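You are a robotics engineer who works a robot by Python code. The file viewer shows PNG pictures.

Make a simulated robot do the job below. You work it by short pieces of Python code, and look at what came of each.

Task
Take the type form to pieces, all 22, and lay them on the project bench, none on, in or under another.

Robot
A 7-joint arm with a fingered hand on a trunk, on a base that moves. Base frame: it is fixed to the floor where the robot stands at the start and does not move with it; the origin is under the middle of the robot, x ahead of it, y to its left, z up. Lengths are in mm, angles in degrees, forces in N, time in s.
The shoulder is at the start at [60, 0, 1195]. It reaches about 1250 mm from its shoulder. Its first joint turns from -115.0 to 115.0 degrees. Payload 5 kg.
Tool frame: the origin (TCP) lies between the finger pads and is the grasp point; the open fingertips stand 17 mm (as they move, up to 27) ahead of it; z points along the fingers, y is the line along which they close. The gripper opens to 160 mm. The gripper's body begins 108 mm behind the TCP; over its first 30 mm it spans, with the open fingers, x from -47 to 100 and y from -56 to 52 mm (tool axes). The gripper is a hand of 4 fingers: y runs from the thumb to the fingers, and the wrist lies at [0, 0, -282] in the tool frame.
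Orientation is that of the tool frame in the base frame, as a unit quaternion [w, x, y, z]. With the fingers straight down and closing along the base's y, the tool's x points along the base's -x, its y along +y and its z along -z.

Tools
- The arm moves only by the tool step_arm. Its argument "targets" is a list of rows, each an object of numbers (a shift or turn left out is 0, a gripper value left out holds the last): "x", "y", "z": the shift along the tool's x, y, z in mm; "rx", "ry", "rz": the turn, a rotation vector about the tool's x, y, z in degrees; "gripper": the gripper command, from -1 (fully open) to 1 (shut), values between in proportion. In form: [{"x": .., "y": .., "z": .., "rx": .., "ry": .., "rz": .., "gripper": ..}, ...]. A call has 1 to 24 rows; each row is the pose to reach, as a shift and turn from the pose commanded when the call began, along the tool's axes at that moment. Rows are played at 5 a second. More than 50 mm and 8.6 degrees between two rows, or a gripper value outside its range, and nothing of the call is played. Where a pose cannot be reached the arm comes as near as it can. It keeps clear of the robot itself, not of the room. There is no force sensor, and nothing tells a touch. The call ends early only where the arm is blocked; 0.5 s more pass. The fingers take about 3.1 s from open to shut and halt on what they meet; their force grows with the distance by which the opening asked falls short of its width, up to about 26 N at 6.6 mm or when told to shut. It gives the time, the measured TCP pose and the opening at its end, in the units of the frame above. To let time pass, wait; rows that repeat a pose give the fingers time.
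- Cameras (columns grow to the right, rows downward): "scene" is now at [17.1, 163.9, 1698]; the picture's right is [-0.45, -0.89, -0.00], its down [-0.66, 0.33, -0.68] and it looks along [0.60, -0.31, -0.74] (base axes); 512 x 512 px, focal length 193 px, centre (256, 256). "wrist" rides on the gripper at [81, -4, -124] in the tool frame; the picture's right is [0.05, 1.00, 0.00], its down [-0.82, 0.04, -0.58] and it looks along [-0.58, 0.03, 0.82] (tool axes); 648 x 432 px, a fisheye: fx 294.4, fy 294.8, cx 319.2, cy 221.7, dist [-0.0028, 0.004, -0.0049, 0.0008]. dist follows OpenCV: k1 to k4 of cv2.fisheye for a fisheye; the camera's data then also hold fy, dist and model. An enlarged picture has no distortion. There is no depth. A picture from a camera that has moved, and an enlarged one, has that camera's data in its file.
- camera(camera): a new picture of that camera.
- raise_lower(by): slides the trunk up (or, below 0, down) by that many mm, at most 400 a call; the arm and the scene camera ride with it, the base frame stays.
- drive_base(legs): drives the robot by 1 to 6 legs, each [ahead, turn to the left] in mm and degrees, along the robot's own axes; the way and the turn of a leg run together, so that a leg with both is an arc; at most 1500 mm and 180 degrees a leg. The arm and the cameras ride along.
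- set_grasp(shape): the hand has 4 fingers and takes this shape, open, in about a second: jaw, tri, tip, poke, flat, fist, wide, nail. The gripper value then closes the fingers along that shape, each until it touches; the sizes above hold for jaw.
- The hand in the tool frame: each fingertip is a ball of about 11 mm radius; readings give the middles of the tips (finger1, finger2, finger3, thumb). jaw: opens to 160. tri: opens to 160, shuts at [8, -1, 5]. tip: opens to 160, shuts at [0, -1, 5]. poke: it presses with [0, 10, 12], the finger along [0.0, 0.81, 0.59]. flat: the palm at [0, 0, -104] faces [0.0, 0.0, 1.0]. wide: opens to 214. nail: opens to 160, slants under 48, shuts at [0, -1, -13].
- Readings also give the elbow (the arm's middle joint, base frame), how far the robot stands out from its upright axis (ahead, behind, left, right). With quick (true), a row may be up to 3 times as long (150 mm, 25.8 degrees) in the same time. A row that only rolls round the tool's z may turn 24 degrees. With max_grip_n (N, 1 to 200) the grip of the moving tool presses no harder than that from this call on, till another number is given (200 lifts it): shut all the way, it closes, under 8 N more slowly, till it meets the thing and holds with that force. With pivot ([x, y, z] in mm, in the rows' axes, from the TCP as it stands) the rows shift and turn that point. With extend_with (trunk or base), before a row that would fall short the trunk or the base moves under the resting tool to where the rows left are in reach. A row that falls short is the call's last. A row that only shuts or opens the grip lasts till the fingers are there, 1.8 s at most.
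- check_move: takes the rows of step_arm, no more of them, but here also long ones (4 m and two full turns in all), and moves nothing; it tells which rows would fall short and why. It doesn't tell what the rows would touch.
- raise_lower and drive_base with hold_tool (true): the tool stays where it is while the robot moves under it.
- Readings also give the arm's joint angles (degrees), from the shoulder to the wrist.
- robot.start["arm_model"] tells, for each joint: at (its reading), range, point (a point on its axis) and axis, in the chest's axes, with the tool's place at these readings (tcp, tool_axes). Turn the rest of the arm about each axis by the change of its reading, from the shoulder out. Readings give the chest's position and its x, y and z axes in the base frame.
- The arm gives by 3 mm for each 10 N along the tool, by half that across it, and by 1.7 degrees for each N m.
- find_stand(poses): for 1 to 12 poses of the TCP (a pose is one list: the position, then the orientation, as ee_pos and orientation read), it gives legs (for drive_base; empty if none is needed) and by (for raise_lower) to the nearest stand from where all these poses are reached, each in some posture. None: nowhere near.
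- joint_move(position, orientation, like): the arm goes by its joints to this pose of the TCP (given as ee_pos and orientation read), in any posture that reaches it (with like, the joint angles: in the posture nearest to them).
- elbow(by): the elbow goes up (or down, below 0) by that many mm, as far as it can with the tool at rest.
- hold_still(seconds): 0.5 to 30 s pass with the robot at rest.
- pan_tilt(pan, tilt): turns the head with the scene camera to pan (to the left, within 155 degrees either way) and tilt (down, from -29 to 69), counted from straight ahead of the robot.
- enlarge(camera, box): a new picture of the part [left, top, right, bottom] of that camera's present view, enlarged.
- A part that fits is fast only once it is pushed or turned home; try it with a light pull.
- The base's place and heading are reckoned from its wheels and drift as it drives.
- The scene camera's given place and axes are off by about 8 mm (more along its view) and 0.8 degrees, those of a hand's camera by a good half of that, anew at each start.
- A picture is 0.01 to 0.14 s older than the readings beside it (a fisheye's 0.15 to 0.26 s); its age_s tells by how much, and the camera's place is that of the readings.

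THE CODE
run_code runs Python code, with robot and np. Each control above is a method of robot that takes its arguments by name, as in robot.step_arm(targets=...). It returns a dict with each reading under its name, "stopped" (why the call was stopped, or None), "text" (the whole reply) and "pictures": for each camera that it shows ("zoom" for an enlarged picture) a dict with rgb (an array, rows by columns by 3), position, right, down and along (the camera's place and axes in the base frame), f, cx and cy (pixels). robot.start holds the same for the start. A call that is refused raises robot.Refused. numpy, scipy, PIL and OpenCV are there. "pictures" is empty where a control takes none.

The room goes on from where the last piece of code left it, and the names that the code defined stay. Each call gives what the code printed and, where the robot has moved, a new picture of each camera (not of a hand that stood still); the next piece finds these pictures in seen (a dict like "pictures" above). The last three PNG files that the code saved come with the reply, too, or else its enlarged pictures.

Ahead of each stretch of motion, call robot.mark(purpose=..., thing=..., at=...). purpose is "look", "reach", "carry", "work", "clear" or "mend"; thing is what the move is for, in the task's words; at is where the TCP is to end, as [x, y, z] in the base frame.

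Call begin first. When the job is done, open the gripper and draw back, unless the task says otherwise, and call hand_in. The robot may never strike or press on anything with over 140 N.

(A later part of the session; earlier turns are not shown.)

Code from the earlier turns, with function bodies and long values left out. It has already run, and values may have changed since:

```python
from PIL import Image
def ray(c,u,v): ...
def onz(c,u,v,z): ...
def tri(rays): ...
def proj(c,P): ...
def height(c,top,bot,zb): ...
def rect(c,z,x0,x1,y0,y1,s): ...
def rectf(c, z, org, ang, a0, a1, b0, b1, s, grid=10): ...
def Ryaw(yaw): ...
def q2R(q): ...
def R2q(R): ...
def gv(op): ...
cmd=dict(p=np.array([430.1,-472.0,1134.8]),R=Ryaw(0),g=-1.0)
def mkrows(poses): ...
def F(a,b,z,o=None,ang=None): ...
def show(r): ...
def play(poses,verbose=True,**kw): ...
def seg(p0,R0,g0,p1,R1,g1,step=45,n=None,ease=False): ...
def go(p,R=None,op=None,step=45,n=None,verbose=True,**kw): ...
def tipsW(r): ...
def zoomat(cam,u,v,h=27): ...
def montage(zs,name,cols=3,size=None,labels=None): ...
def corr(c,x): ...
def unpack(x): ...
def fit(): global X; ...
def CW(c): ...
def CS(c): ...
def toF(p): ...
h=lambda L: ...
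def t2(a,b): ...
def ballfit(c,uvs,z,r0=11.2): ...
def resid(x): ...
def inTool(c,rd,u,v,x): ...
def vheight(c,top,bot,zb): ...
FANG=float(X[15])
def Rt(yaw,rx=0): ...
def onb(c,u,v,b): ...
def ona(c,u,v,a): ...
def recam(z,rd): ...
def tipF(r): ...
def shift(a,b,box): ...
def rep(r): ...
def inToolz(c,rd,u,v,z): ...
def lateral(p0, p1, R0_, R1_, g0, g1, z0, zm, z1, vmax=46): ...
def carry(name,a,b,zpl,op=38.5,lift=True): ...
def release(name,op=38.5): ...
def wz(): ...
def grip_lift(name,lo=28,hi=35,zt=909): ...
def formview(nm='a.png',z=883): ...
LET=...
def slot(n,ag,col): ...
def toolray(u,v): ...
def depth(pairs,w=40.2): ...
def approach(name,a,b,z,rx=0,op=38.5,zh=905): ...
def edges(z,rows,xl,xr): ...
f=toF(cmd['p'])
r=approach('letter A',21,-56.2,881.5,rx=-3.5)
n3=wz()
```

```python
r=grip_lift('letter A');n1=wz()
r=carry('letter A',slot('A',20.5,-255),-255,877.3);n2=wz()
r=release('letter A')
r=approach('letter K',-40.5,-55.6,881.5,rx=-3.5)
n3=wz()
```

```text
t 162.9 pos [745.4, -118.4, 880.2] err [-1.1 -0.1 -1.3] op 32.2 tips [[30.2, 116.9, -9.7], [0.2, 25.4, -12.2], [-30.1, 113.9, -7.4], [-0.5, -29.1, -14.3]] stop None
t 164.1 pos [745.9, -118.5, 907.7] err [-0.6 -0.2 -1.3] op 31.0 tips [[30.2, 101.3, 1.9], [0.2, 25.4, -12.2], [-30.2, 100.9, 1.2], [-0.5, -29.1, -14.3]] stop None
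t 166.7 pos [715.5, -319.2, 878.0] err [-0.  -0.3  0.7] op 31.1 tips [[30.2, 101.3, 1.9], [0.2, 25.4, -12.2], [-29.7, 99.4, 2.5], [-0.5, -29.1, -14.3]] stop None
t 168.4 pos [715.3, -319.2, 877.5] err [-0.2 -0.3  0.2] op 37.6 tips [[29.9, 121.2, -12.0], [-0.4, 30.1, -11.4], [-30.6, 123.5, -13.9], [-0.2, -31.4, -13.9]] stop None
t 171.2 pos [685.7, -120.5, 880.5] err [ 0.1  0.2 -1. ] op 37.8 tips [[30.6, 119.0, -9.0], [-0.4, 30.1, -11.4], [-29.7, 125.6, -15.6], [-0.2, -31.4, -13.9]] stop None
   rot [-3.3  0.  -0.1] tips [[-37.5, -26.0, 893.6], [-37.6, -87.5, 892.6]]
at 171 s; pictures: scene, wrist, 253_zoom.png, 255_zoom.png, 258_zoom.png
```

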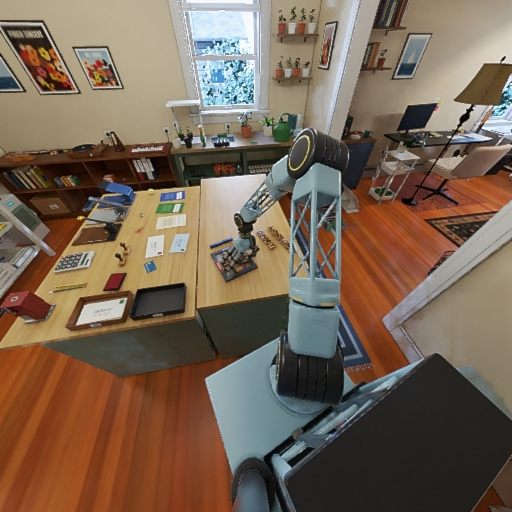

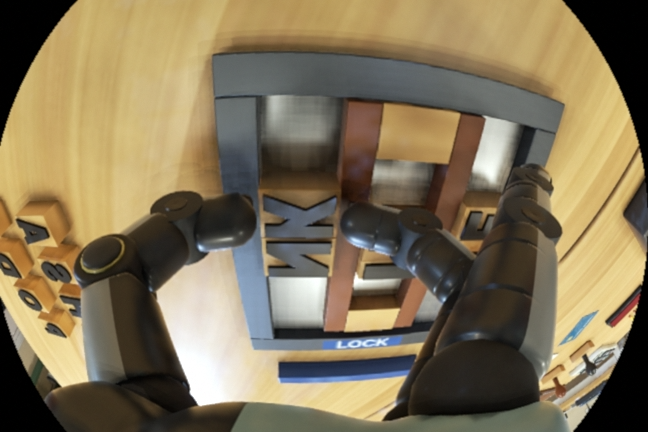

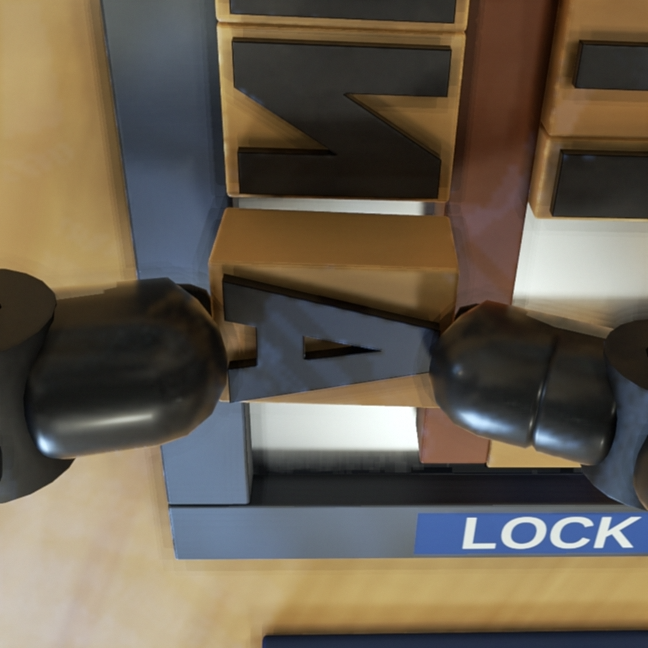

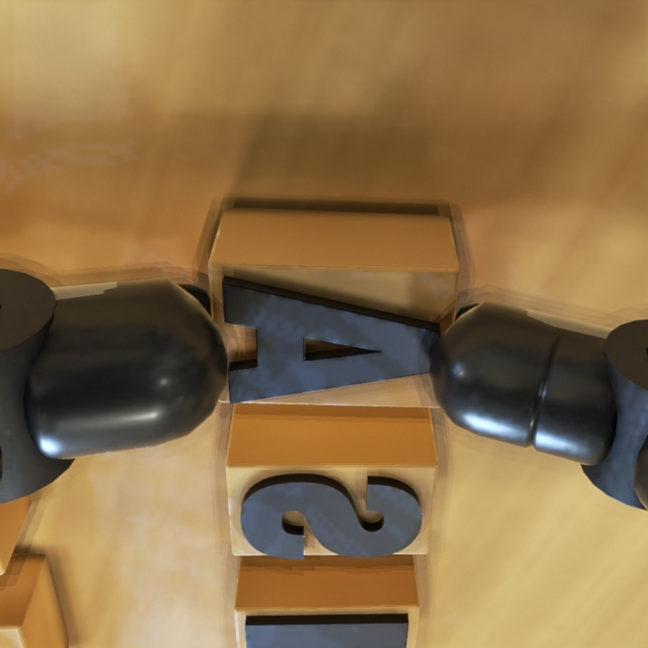

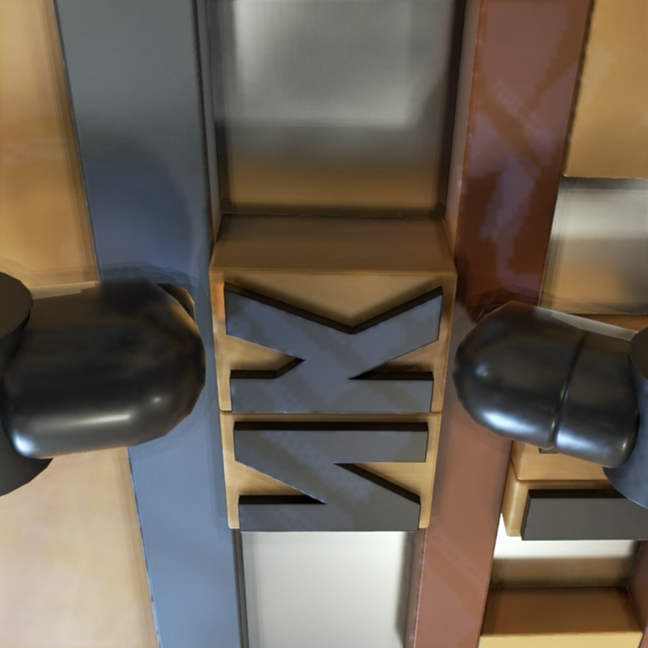

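```python
r=grip_lift('letter K');n1=wz()
r=carry('letter K',slot('K',-40.5,-255),-255,877.3);n2=wz()
r=release('letter K')
r=approach('letter E',-37.8,56.8,881.5,rx=0)
n3=wz()
```

```text
t 172.3 pos [685.9, -121.1, 880.7] err [ 0.3 -0.4 -0.8] op 30.9 tips [[29.7, 113.6, -5.2], [0.6, 26.2, -12.0], [-29.9, 116.2, -8.0], [0.3, -29.5, -13.7]] stop None
t 173.6 pos [685.7, -120.7, 907.2] err [ 0.1  0.  -1.8] op 30.7 tips [[30.1, 100.9, 1.4], [0.6, 26.2, -12.0], [-29.2, 101.6, 0.7], [0.3, -29.5, -13.7]] stop None
t 176.0 pos [667.9, -321.3, 876.6] err [-0.9 -0.1 -0.7] op 31.1 tips [[30.1, 100.9, 1.4], [0.6, 26.2, -12.0], [-30.5, 100.6, 2.5], [0.3, -29.5, -13.7]] stop None
t 177.6 pos [668.6, -322.0, 875.7] err [-0.2 -0.8 -1.6] op 38.1 tips [[30.1, 123.1, -13.8], [-0.1, 30.2, -12.6], [-30.1, 124.1, -13.0], [0.5, -32.9, -13.8]] stop None
t 180.9 pos [683.3, -9.8, 881.0] err [ 0.7 -1.5 -0.5] op 38.4 tips [[30.7, 125.1, -14.8], [-0.1, 30.2, -12.6], [-30.2, 124.6, -14.7], [0.5, -32.9, -13.8]] stop None
   rot [-0.1  0.1 -0.2] tips [[-34.7, 85.5, 893.7], [-35.0, 22.4, 894.7]]
at 181 s; pictures: scene, wrist, 262_zoom.png, 264_zoom.png, 267_zoom.png
```

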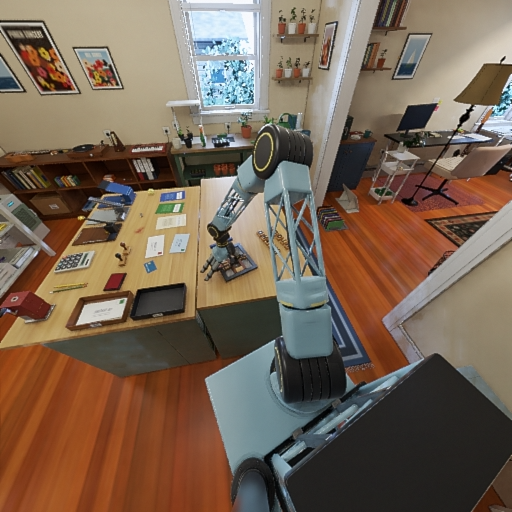

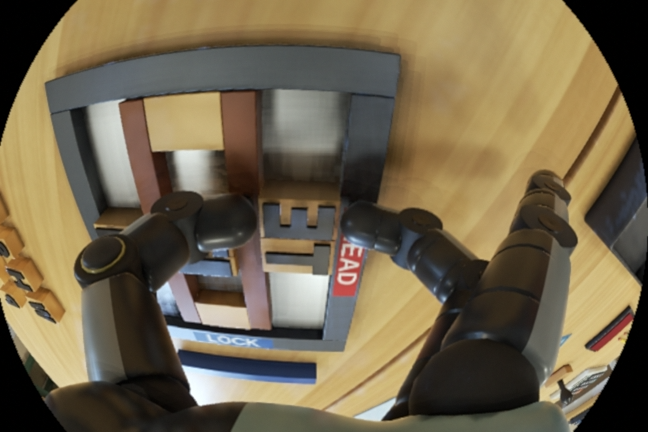

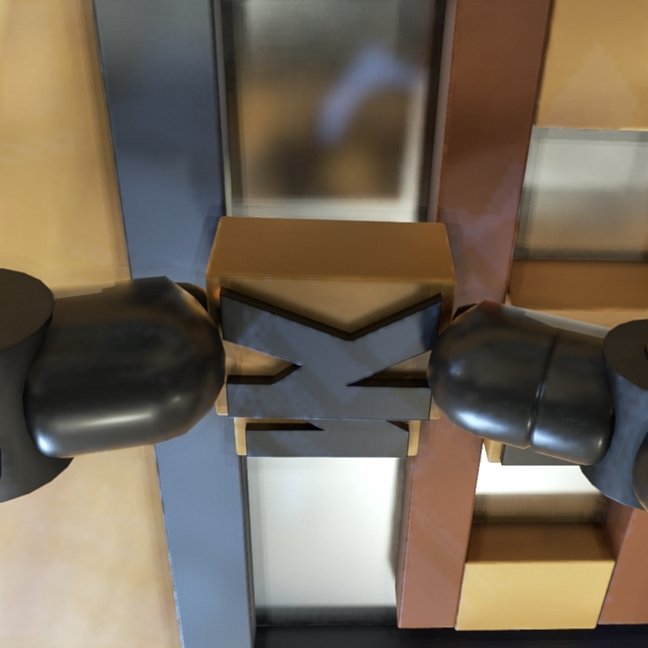

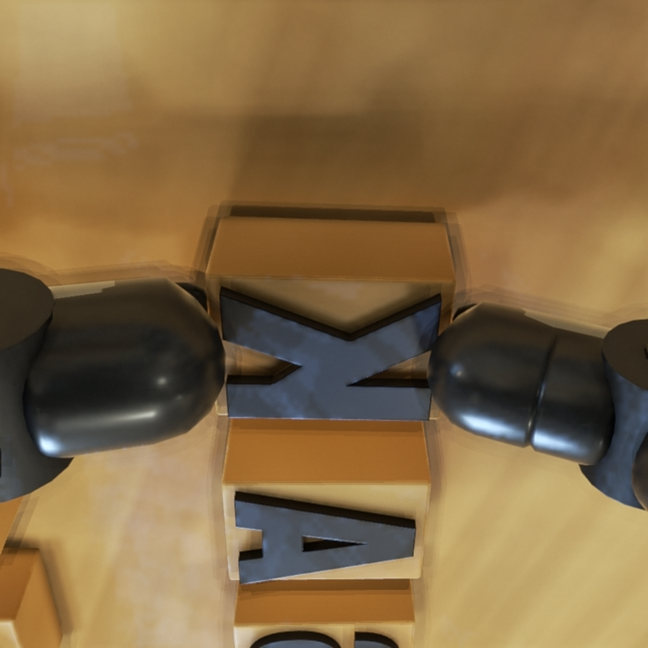

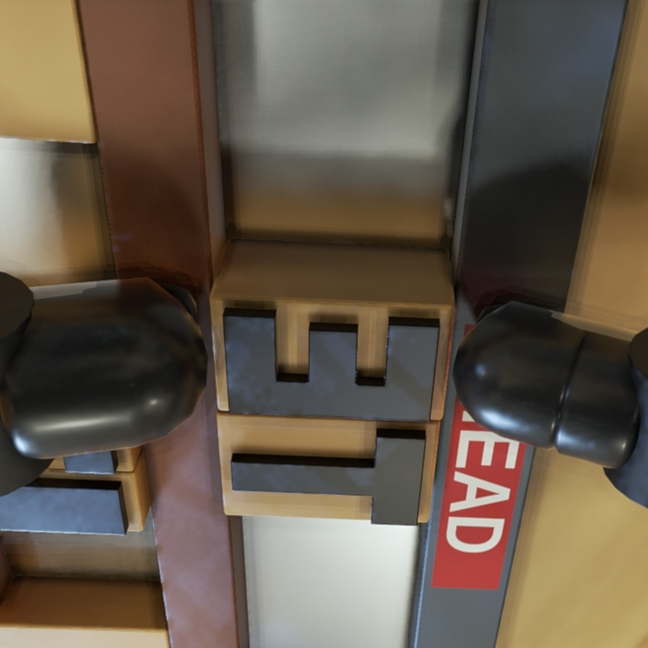

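```python
r=grip_lift('letter E');n1=wz()
r=carry('letter E',slot('E',-38.5,-255),-255,877.5);n2=wz()
r=release('letter E')
r=approach('letter T of WITH',-27,0.6,881.5,rx=0)
n3=wz()
```

```text
t 182.1 pos [683.1, -9.7, 880.7] err [ 0.5 -1.4 -0.8] op 31.7 tips [[29.5, 115.8, -6.5], [0.2, 26.3, -12.1], [-30.3, 116.1, -5.8], [0.0, -29.7, -13.4]] stop None
t 183.3 pos [682.3, -8.3, 907.5] err [-0.3  0.  -1.5] op 31.8 tips [[30.2, 110.5, -4.7], [0.2, 26.3, -12.1], [-29.0, 115.4, -6.0], [-0.1, -28.9, -14.0]] stop None
t 186.1 pos [622.0, -322.0, 876.0] err [ 0.2  1.6 -1.5] op 31.1 tips [[29.8, 108.4, -2.2], [0.2, 26.3, -12.1], [-30.0, 111.4, -4.4], [-0.1, -28.9, -14.0]] stop None
t 187.6 pos [622.0, -322.0, 875.5] err [ 0.2  1.6 -2. ] op 37.5 tips [[30.4, 124.3, -14.0], [-0.5, 29.3, -12.1], [-29.4, 119.8, -11.4], [-0.5, -32.3, -14.0]] stop None
t 190.7 pos [695.1, -64.8, 880.7] err [-1.  -0.9 -0.8] op 38.2 tips [[30.4, 124.3, -14.0], [-0.5, 29.3, -12.1], [-29.9, 124.6, -15.4], [-0.5, -32.3, -14.0]] stop None
   rot [ 0.5 -0.2  0.2] tips [[-25.1, 29.2, 892.6], [-25.3, -32.4, 895.0]]
at 191 s; pictures: scene, wrist, 271_zoom.png, 273_zoom.png, 276_zoom.png
```

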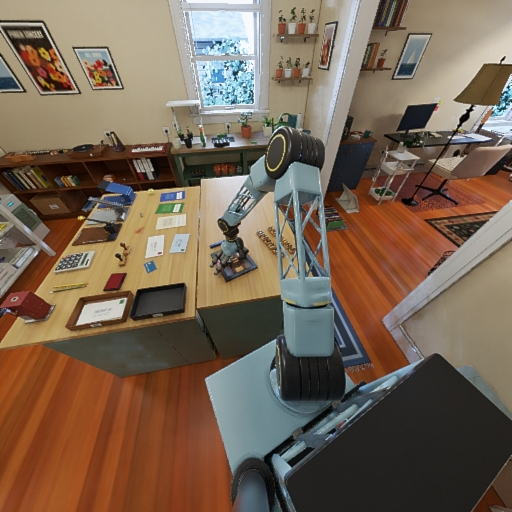

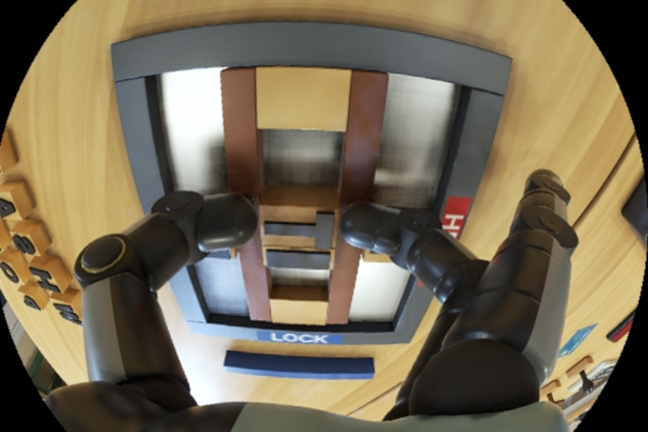

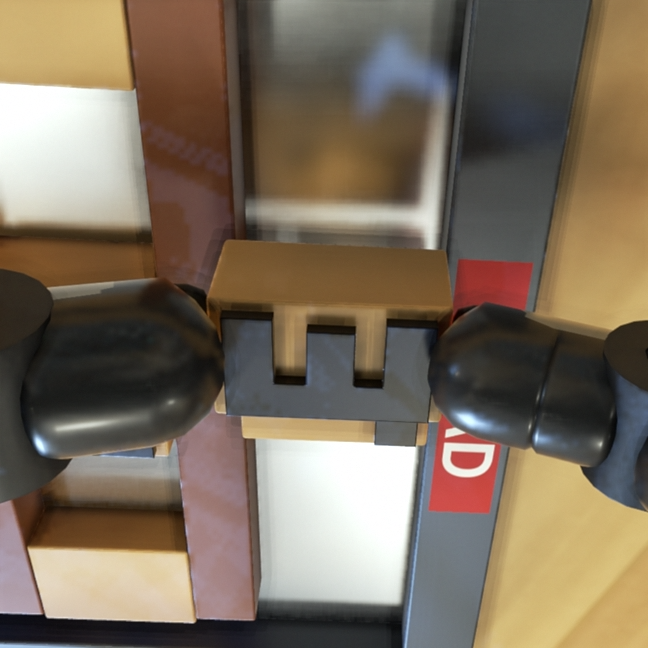

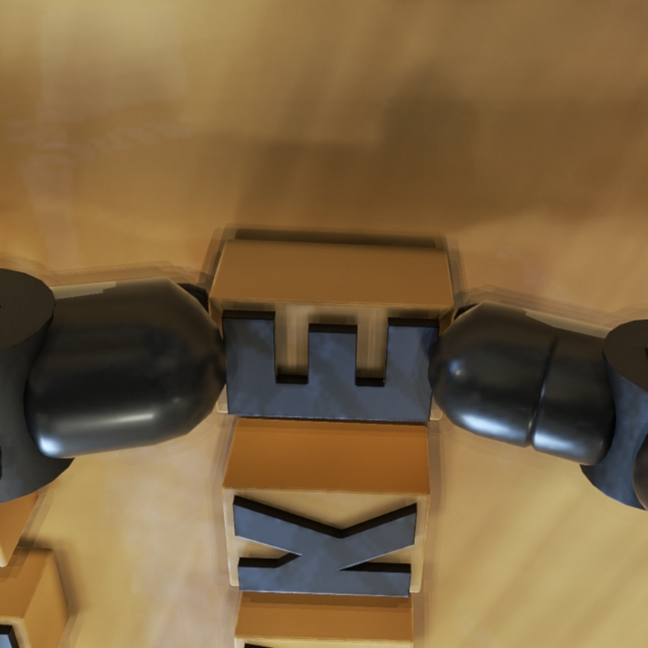

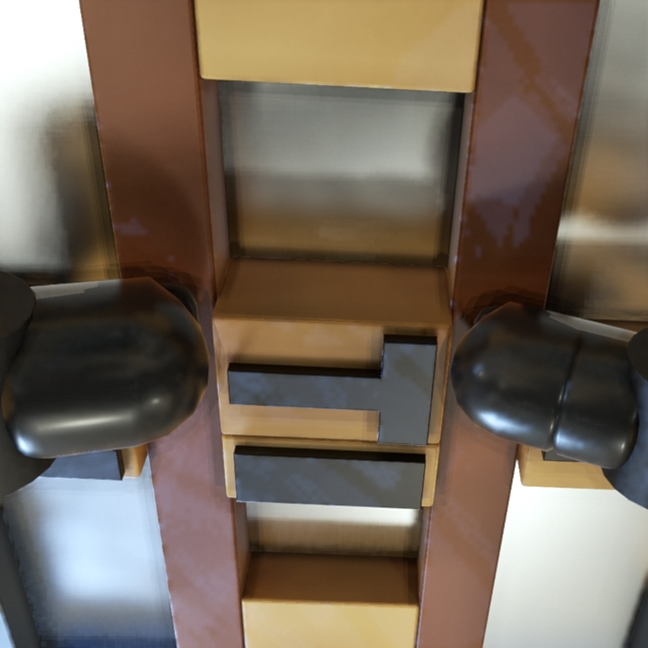

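```python
f=toF(cmd['p'])
r=play([(F(f[0]+3,f[1],881.5),cmd['R'],cmd['g'])]);rep(r);n0=wz()
r=grip_lift('letter T of WITH',zt=911);n1=wz()
r=carry('letter T of WITH',slot('T of WITH',-29,-255),-255,877.5);n2=wz()
r=release('letter T of WITH')
formview()
r=approach('letter T of POSTED',-10.5,56.8,881.8,rx=0)
n3=wz()
Image.fromarray(np.hstack([n1['rgb'],n2['rgb']])).save('b.png');Image.fromarray(n3['rgb']).save('c.png')
```

```text
t 191.3 pos [699.4, -64.5, 880.6] err [ 0.3 -0.7 -0.9] op 38.1 tips [[30.4, 124.3, -14.0], [-0.5, 29.3, -12.1], [-29.9, 124.6, -15.4], [-0.5, -32.3, -14.0]] stop None
   rot [ 0.6 -0.2  0.2] tips [[-20.8, 29.3, 892.4], [-21.0, -32.3, 894.9]]
t 192.4 pos [699.4, -64.2, 881.0] err [ 0.3 -0.4 -0.5] op 31.5 tips [[29.5, 114.2, -7.2], [-0.4, 25.8, -12.1], [-29.9, 114.2, -6.2], [0.0, -30.6, -14.2]] stop None
t 193.6 pos [699.0, -64.4, 910.2] err [-0.1 -0.6 -0.8] op 30.9 tips [[29.8, 100.1, 1.6], [-0.2, 25.7, -11.6], [-29.7, 100.2, 1.5], [-0.9, -29.8, -13.1]] stop None
t 196.2 pos [577.4, -327.2, 877.8] err [-0.2 -1.4  0.3] op 30.3 tips [[29.8, 100.1, 1.6], [0.5, 26.4, -11.0], [-29.7, 100.2, 1.5], [-0.2, -28.9, -13.7]] stop None
t 198.0 pos [577.7, -327.5, 875.7] err [ 0.1 -1.7 -1.8] op 38.3 tips [[30.1, 122.8, -12.9], [-0.1, 29.8, -11.0], [-30.1, 123.0, -12.9], [-0.4, -33.9, -14.3]] stop None
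t 201.4 pos [709.0, -7.3, 878.5] err [-0.7 -0.3 -3.3] op 38.4 tips [[30.2, 122.3, -13.2], [-0.1, 29.8, -11.0], [-30.1, 123.0, -12.9], [-0.4, -33.9, -14.3]] stop None
   rot [0.3 0.  0.1] tips [[-8.7, 86.4, 889.3], [-8.6, 22.7, 893.0]]
at 201 s; pictures: scene, wrist, a.png, b.png, c.png
```

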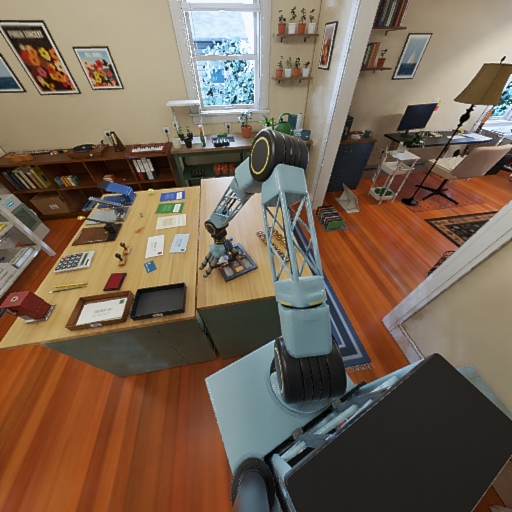

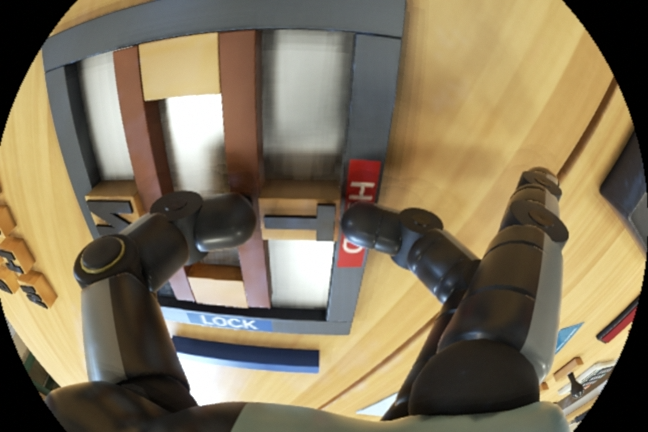

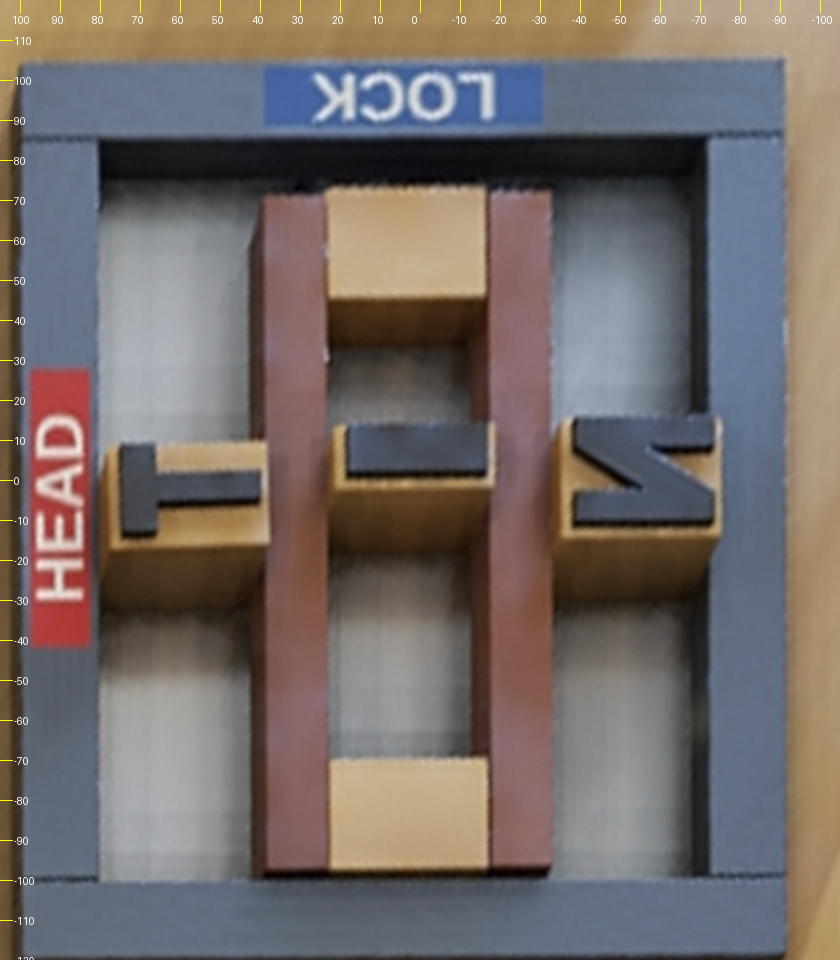

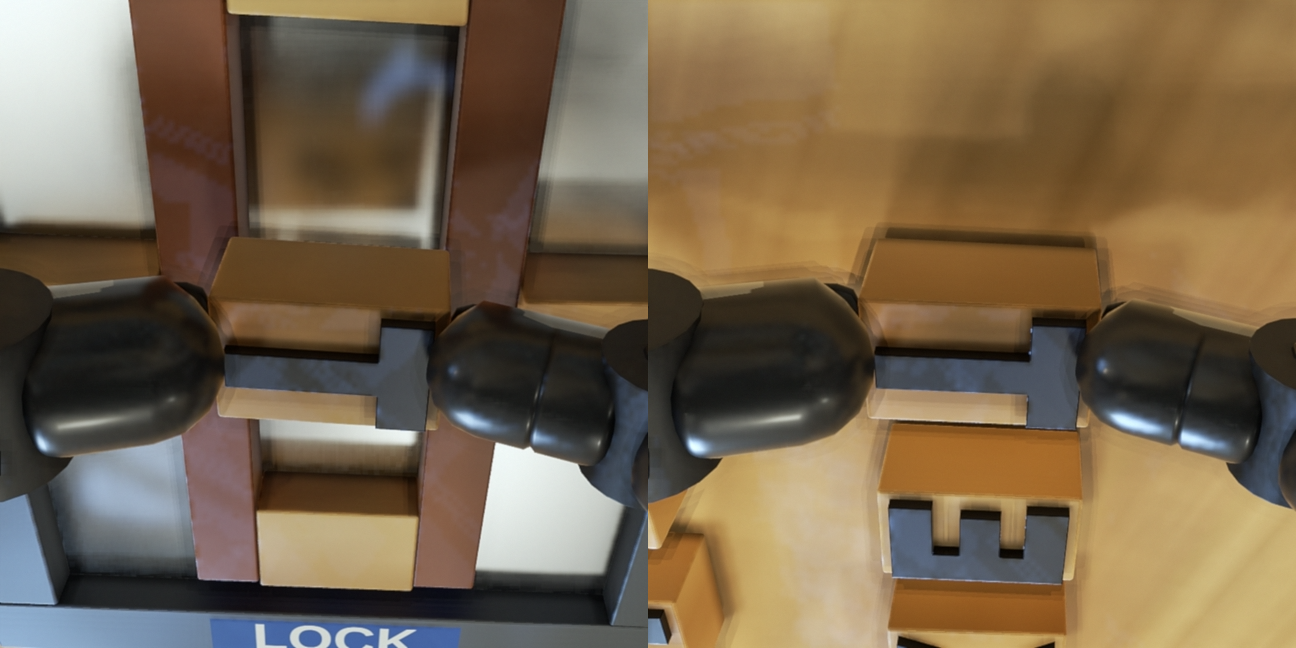

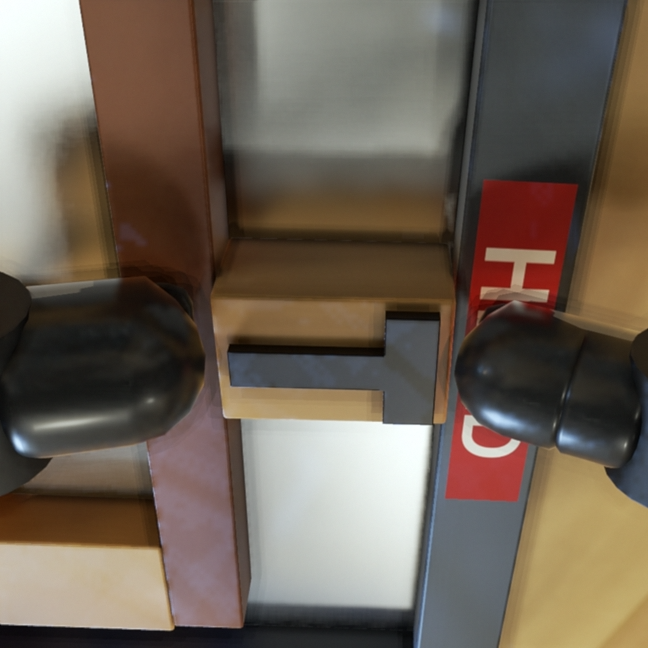

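```python
LET['T of POSTED']=(9,-17.4,56.8);LET['N']=(15,-15.2,-56);LET['I']=(13.2,-3.2,0.4)
r=grip_lift('letter T of POSTED',zt=911);n1=wz()
r=carry('letter T of POSTED',slot('T of POSTED',-11.5,-255),-255,877.6);n2=wz()
r=release('letter T of POSTED')
formview()
r=approach('letter N',-7.5,-55.6,881.3,rx=-3.5)
n3=wz()
Image.fromarray(np.hstack([n1['rgb'],n2['rgb']])).save('b.png');Image.fromarray(n3['rgb']).save('c.png')
```

```text
t 202.5 pos [710.3, -7.4, 880.2] err [ 0.6 -0.4 -1.6] op 32.0 tips [[29.2, 112.4, -3.3], [0.1, 24.8, -12.5], [-29.8, 113.5, -5.2], [0.0, -30.1, -14.2]] stop None
t 203.9 pos [709.6, -6.4, 909.2] err [-0.1  0.6 -1.8] op 29.8 tips [[30.4, 108.5, -0.9], [-0.5, 25.7, -10.9], [-29.8, 104.7, -0.6], [0.5, -29.6, -14.1]] stop None
t 207.0 pos [537.6, -327.9, 877.0] err [ 0.5 -0.1 -0.6] op 30.1 tips [[29.8, 108.1, -1.7], [0.0, 24.8, -11.3], [-30.0, 100.2, 1.8], [0.5, -29.6, -14.1]] stop None
t 208.6 pos [537.3, -327.6, 875.7] err [ 0.2  0.2 -1.9] op 38.1 tips [[30.6, 123.1, -13.1], [0.1, 29.9, -10.5], [-29.6, 124.1, -13.8], [-0.3, -31.6, -14.4]] stop None
t 211.6 pos [718.0, -119.8, 879.4] err [-0.3 -0.7 -1.9] op 38.1 tips [[30.6, 125.1, -15.0], [0.1, 29.9, -10.5], [-30.2, 122.4, -13.0], [-0.3, -31.6, -14.4]] stop None
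   rot [-3.4  0.   0.1] tips [[-5.6, -27.1, 891.7], [-5.3, -88.7, 891.9]]
at 212 s; pictures: scene, wrist, a.png, b.png, c.png
```

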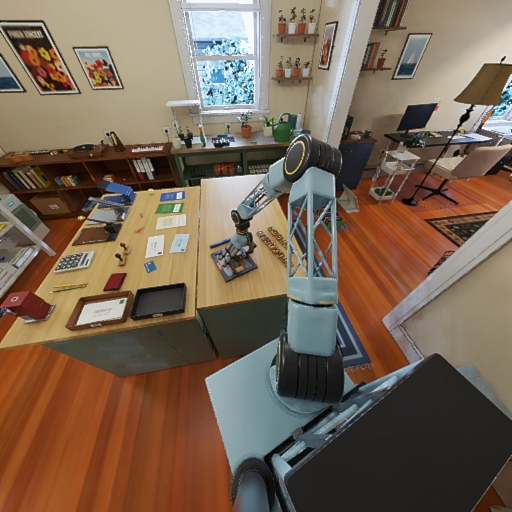

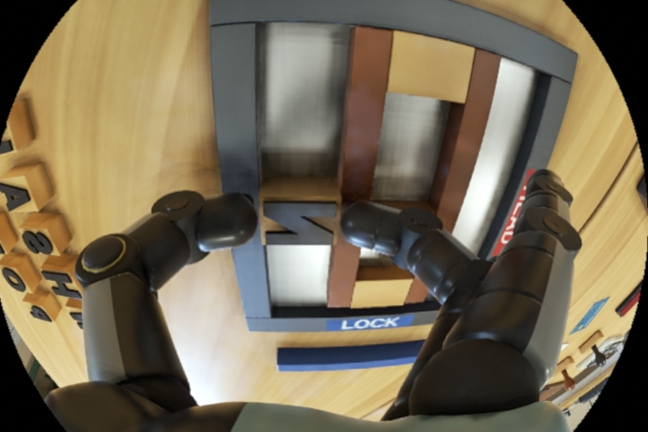

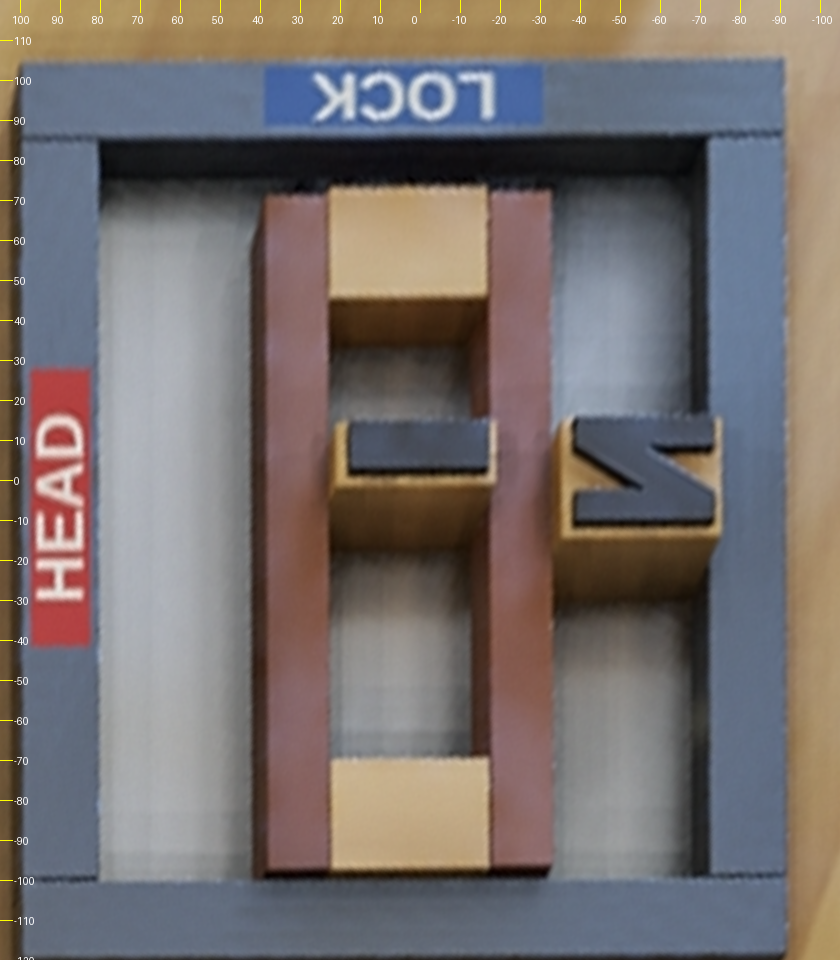

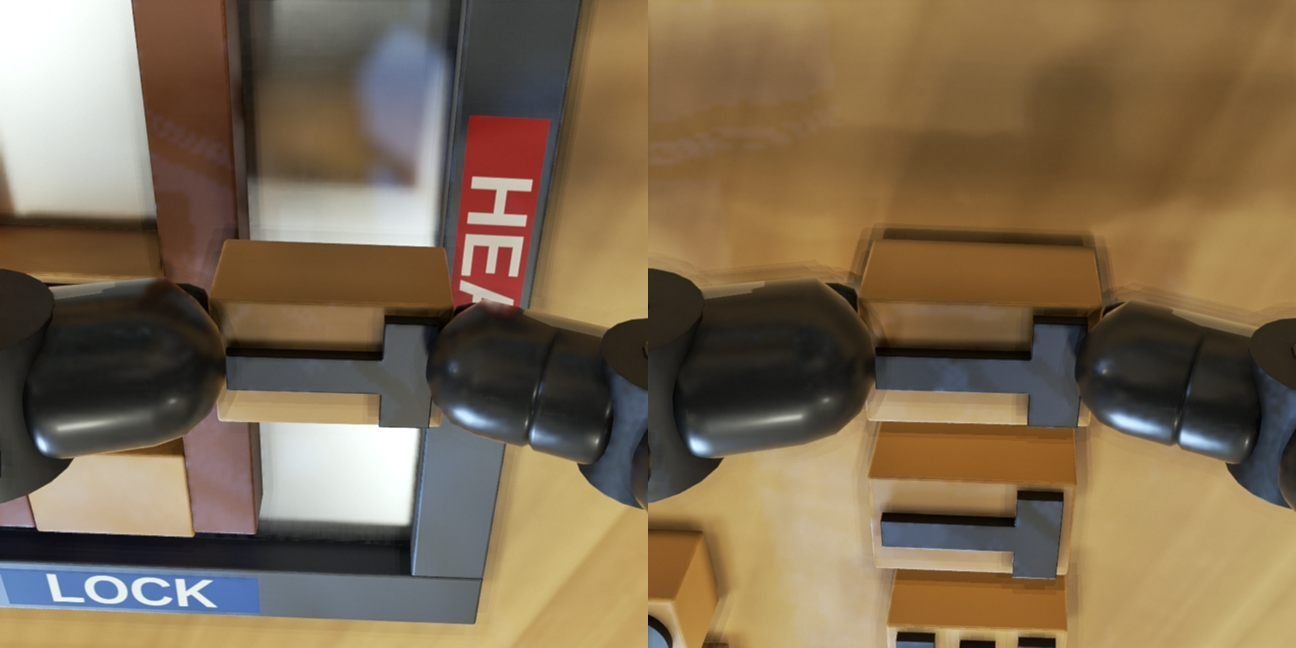

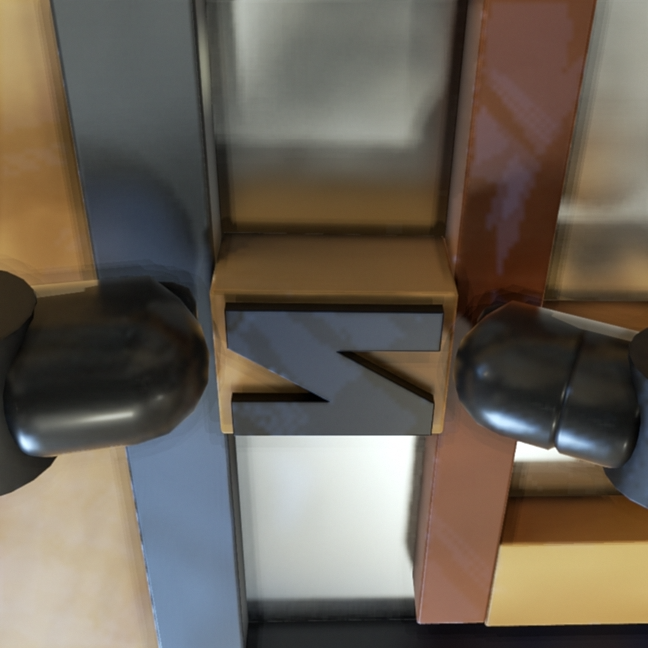

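```python
r=grip_lift('letter N',zt=911);n1=wz()
r=carry('letter N',slot('N',-8.5,-255),-255,877.2);n2=wz()
formview()
Image.fromarray(np.hstack([n1['rgb'],n2['rgb']])).save('b.png')
```

```text
t 212.8 pos [718.2, -119.4, 879.5] err [-0.1 -0.3 -1.8] op 30.8 tips [[30.0, 113.8, -5.6], [0.0, 26.8, -11.7], [-30.4, 114.3, -6.3], [0.0, -29.5, -14.1]] stop None
t 214.0 pos [718.8, -119.2, 909.3] err [ 0.5 -0.1 -1.7] op 30.7 tips [[29.5, 100.0, 0.4], [0.0, 26.8, -11.7], [-29.2, 101.4, 1.4], [0.0, -29.5, -14.1]] stop None
t 216.9 pos [491.6, -331.0, 876.7] err [-0.2 -0.9 -0.5] op 31.1 tips [[29.5, 100.0, 0.4], [0.0, 26.8, -11.7], [-29.6, 99.4, 1.6], [0.0, -29.5, -14.1]] stop None
at 217 s; pictures: scene, wrist, a.png, b.png
```

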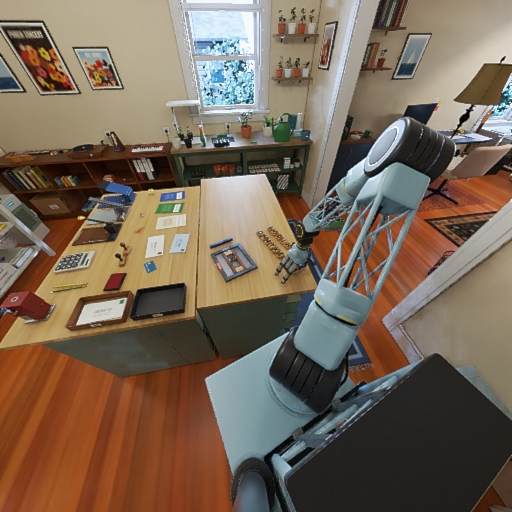

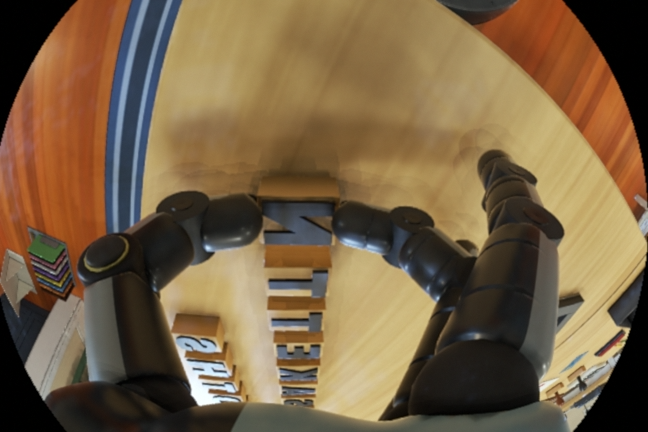

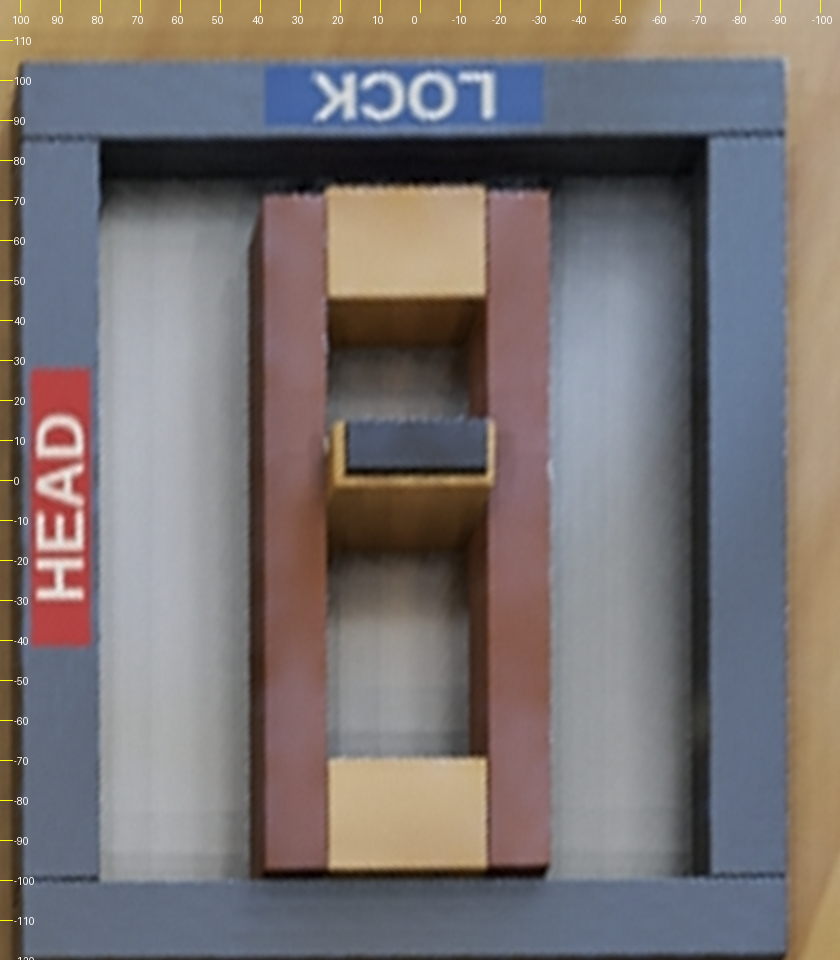

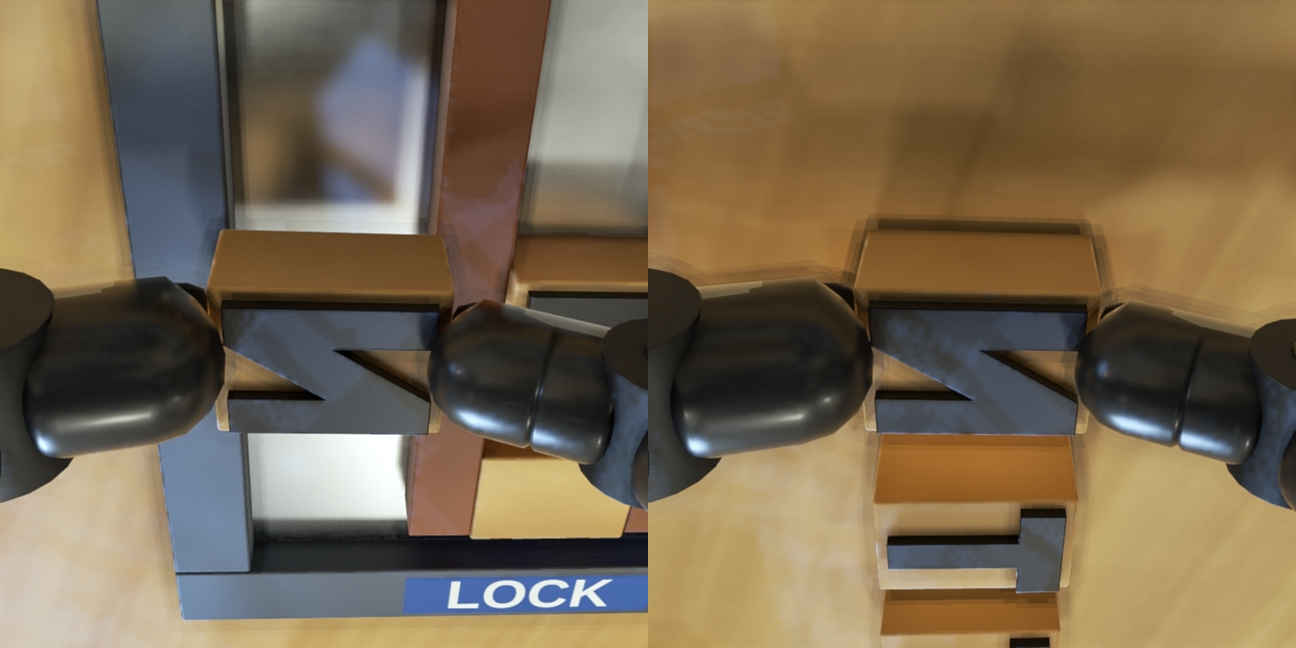

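```python
r=release('letter N')
r=approach('letter I',6.8,0.6,881.8,rx=0)
n3=wz()
```

```text
t 218.6 pos [493.4, -330.9, 876.9] err [ 1.6 -0.8 -0.3] op 38.0 tips [[29.7, 124.6, -13.6], [-0.4, 30.8, -10.5], [-29.7, 121.9, -11.9], [-0.5, -31.6, -13.7]] stop None
t 222.0 pos [730.0, -62.7, 879.7] err [ 0.4 -0.5 -2.1] op 38.0 tips [[29.4, 125.1, -14.9], [-0.4, 30.8, -10.5], [-29.3, 124.1, -14.8], [-0.5, -31.6, -13.7]] stop None
   rot [-0.   0.1 -0.1] tips [[9.7, 30.9, 890.2], [9.9, -31.5, 893.4]]
at 222 s; pictures: scene, wrist, 309_zoom.png
```

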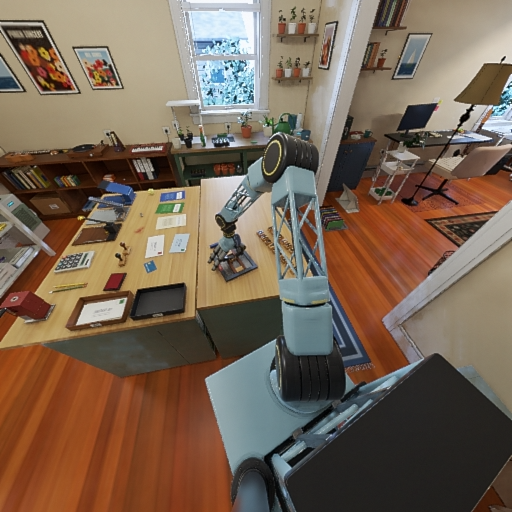

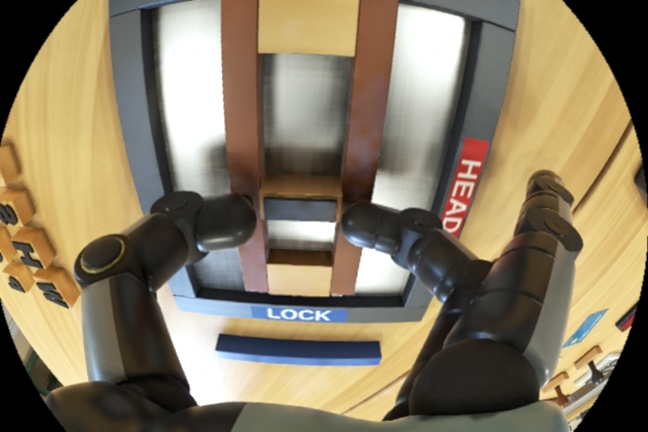

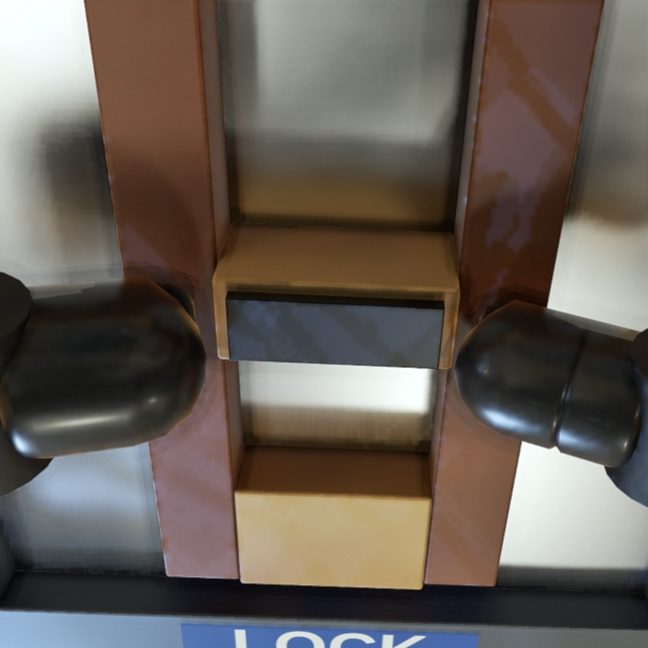

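```python
r=grip_lift('letter I',zt=909);n1=wz()
r=carry('letter I',slot('I',5,-255)-2,-255,877.5);n2=wz()
r=release('letter I')
def approach(name,a,b,z,rx=0,op=38.5,zh=905):
    ac=a+2.2-0.008*a
    R=Rt(FANG,rx);p0=cmd['p'].copy();p1=F(ac,b,z);g0=cmd['g']
    robot.mark(purpose='reach',thing=name,at=[float(v) for v in p1])
    ps=[(p0+np.array([0,0,dz]),cmd['R'],g0) for dz in (8,22)]
    L=lateral(ps[-1][0],p1,cmd['R'],R,g0,gv(op),ps[-1][0][2],zh+7,zh-3)
    ps+=[(p,R_,g0+(gv(op)-g0)*min(1,(i+1)/4)) for i,(p,R_,g) in enumerate(L)]
    ps+=[(F(ac,b,zz),R,gv(op)) for zz in (z+12,z+4,z)]
    r=play(ps);rep(r);return r
r=approach('right strip',-7.7,-27.8,875.7,rx=-4.5,op=16,zh=902)
n3=wz()
Image.fromarray(np.hstack([n1['rgb'],n2['rgb']])).save('b.png');Image.fromarray(n3['rgb']).save('c.png')
```

```text
t 223.2 pos [728.7, -63.0, 880.1] err [-0.9 -0.8 -1.7] op 31.2 tips [[30.2, 114.3, -7.8], [0.4, 25.3, -12.1], [-29.2, 113.5, -7.0], [-0.7, -29.6, -14.1]] stop None
t 224.5 pos [730.6, -63.1, 907.5] err [ 1.  -0.9 -1.5] op 30.7 tips [[29.8, 99.7, 2.4], [0.2, 25.0, -10.3], [-30.2, 99.8, 1.8], [-0.7, -29.6, -14.1]] stop None
t 227.6 pos [458.6, -331.9, 876.6] err [-0.3 -0.2 -0.9] op 30.6 tips [[29.8, 99.7, 2.4], [-0.2, 25.0, -12.1], [-30.2, 99.8, 1.8], [-0.7, -29.6, -14.1]] stop None
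t 228.9 pos [458.6, -331.7, 876.2] err [-0.3  0.  -1.3] op 37.7 tips [[29.8, 122.1, -11.9], [0.4, 29.9, -10.4], [-29.5, 120.8, -12.0], [-0.1, -31.8, -13.5]] stop None
t 232.4 pos [718.1, -92.0, 873.7] err [ 1.4 -0.7 -2. ] op 15.8 tips [[29.8, 122.1, -11.9], [0.3, 18.1, -11.5], [-29.5, 120.8, -12.0], [-0.2, -21.2, -14.0]] stop None
   rot [-4.5  0.   0.2] tips [[-4.3, -11.4, 886.6], [-3.9, -50.8, 886.0]]
at 232 s; pictures: scene, wrist, b.png, c.png
```

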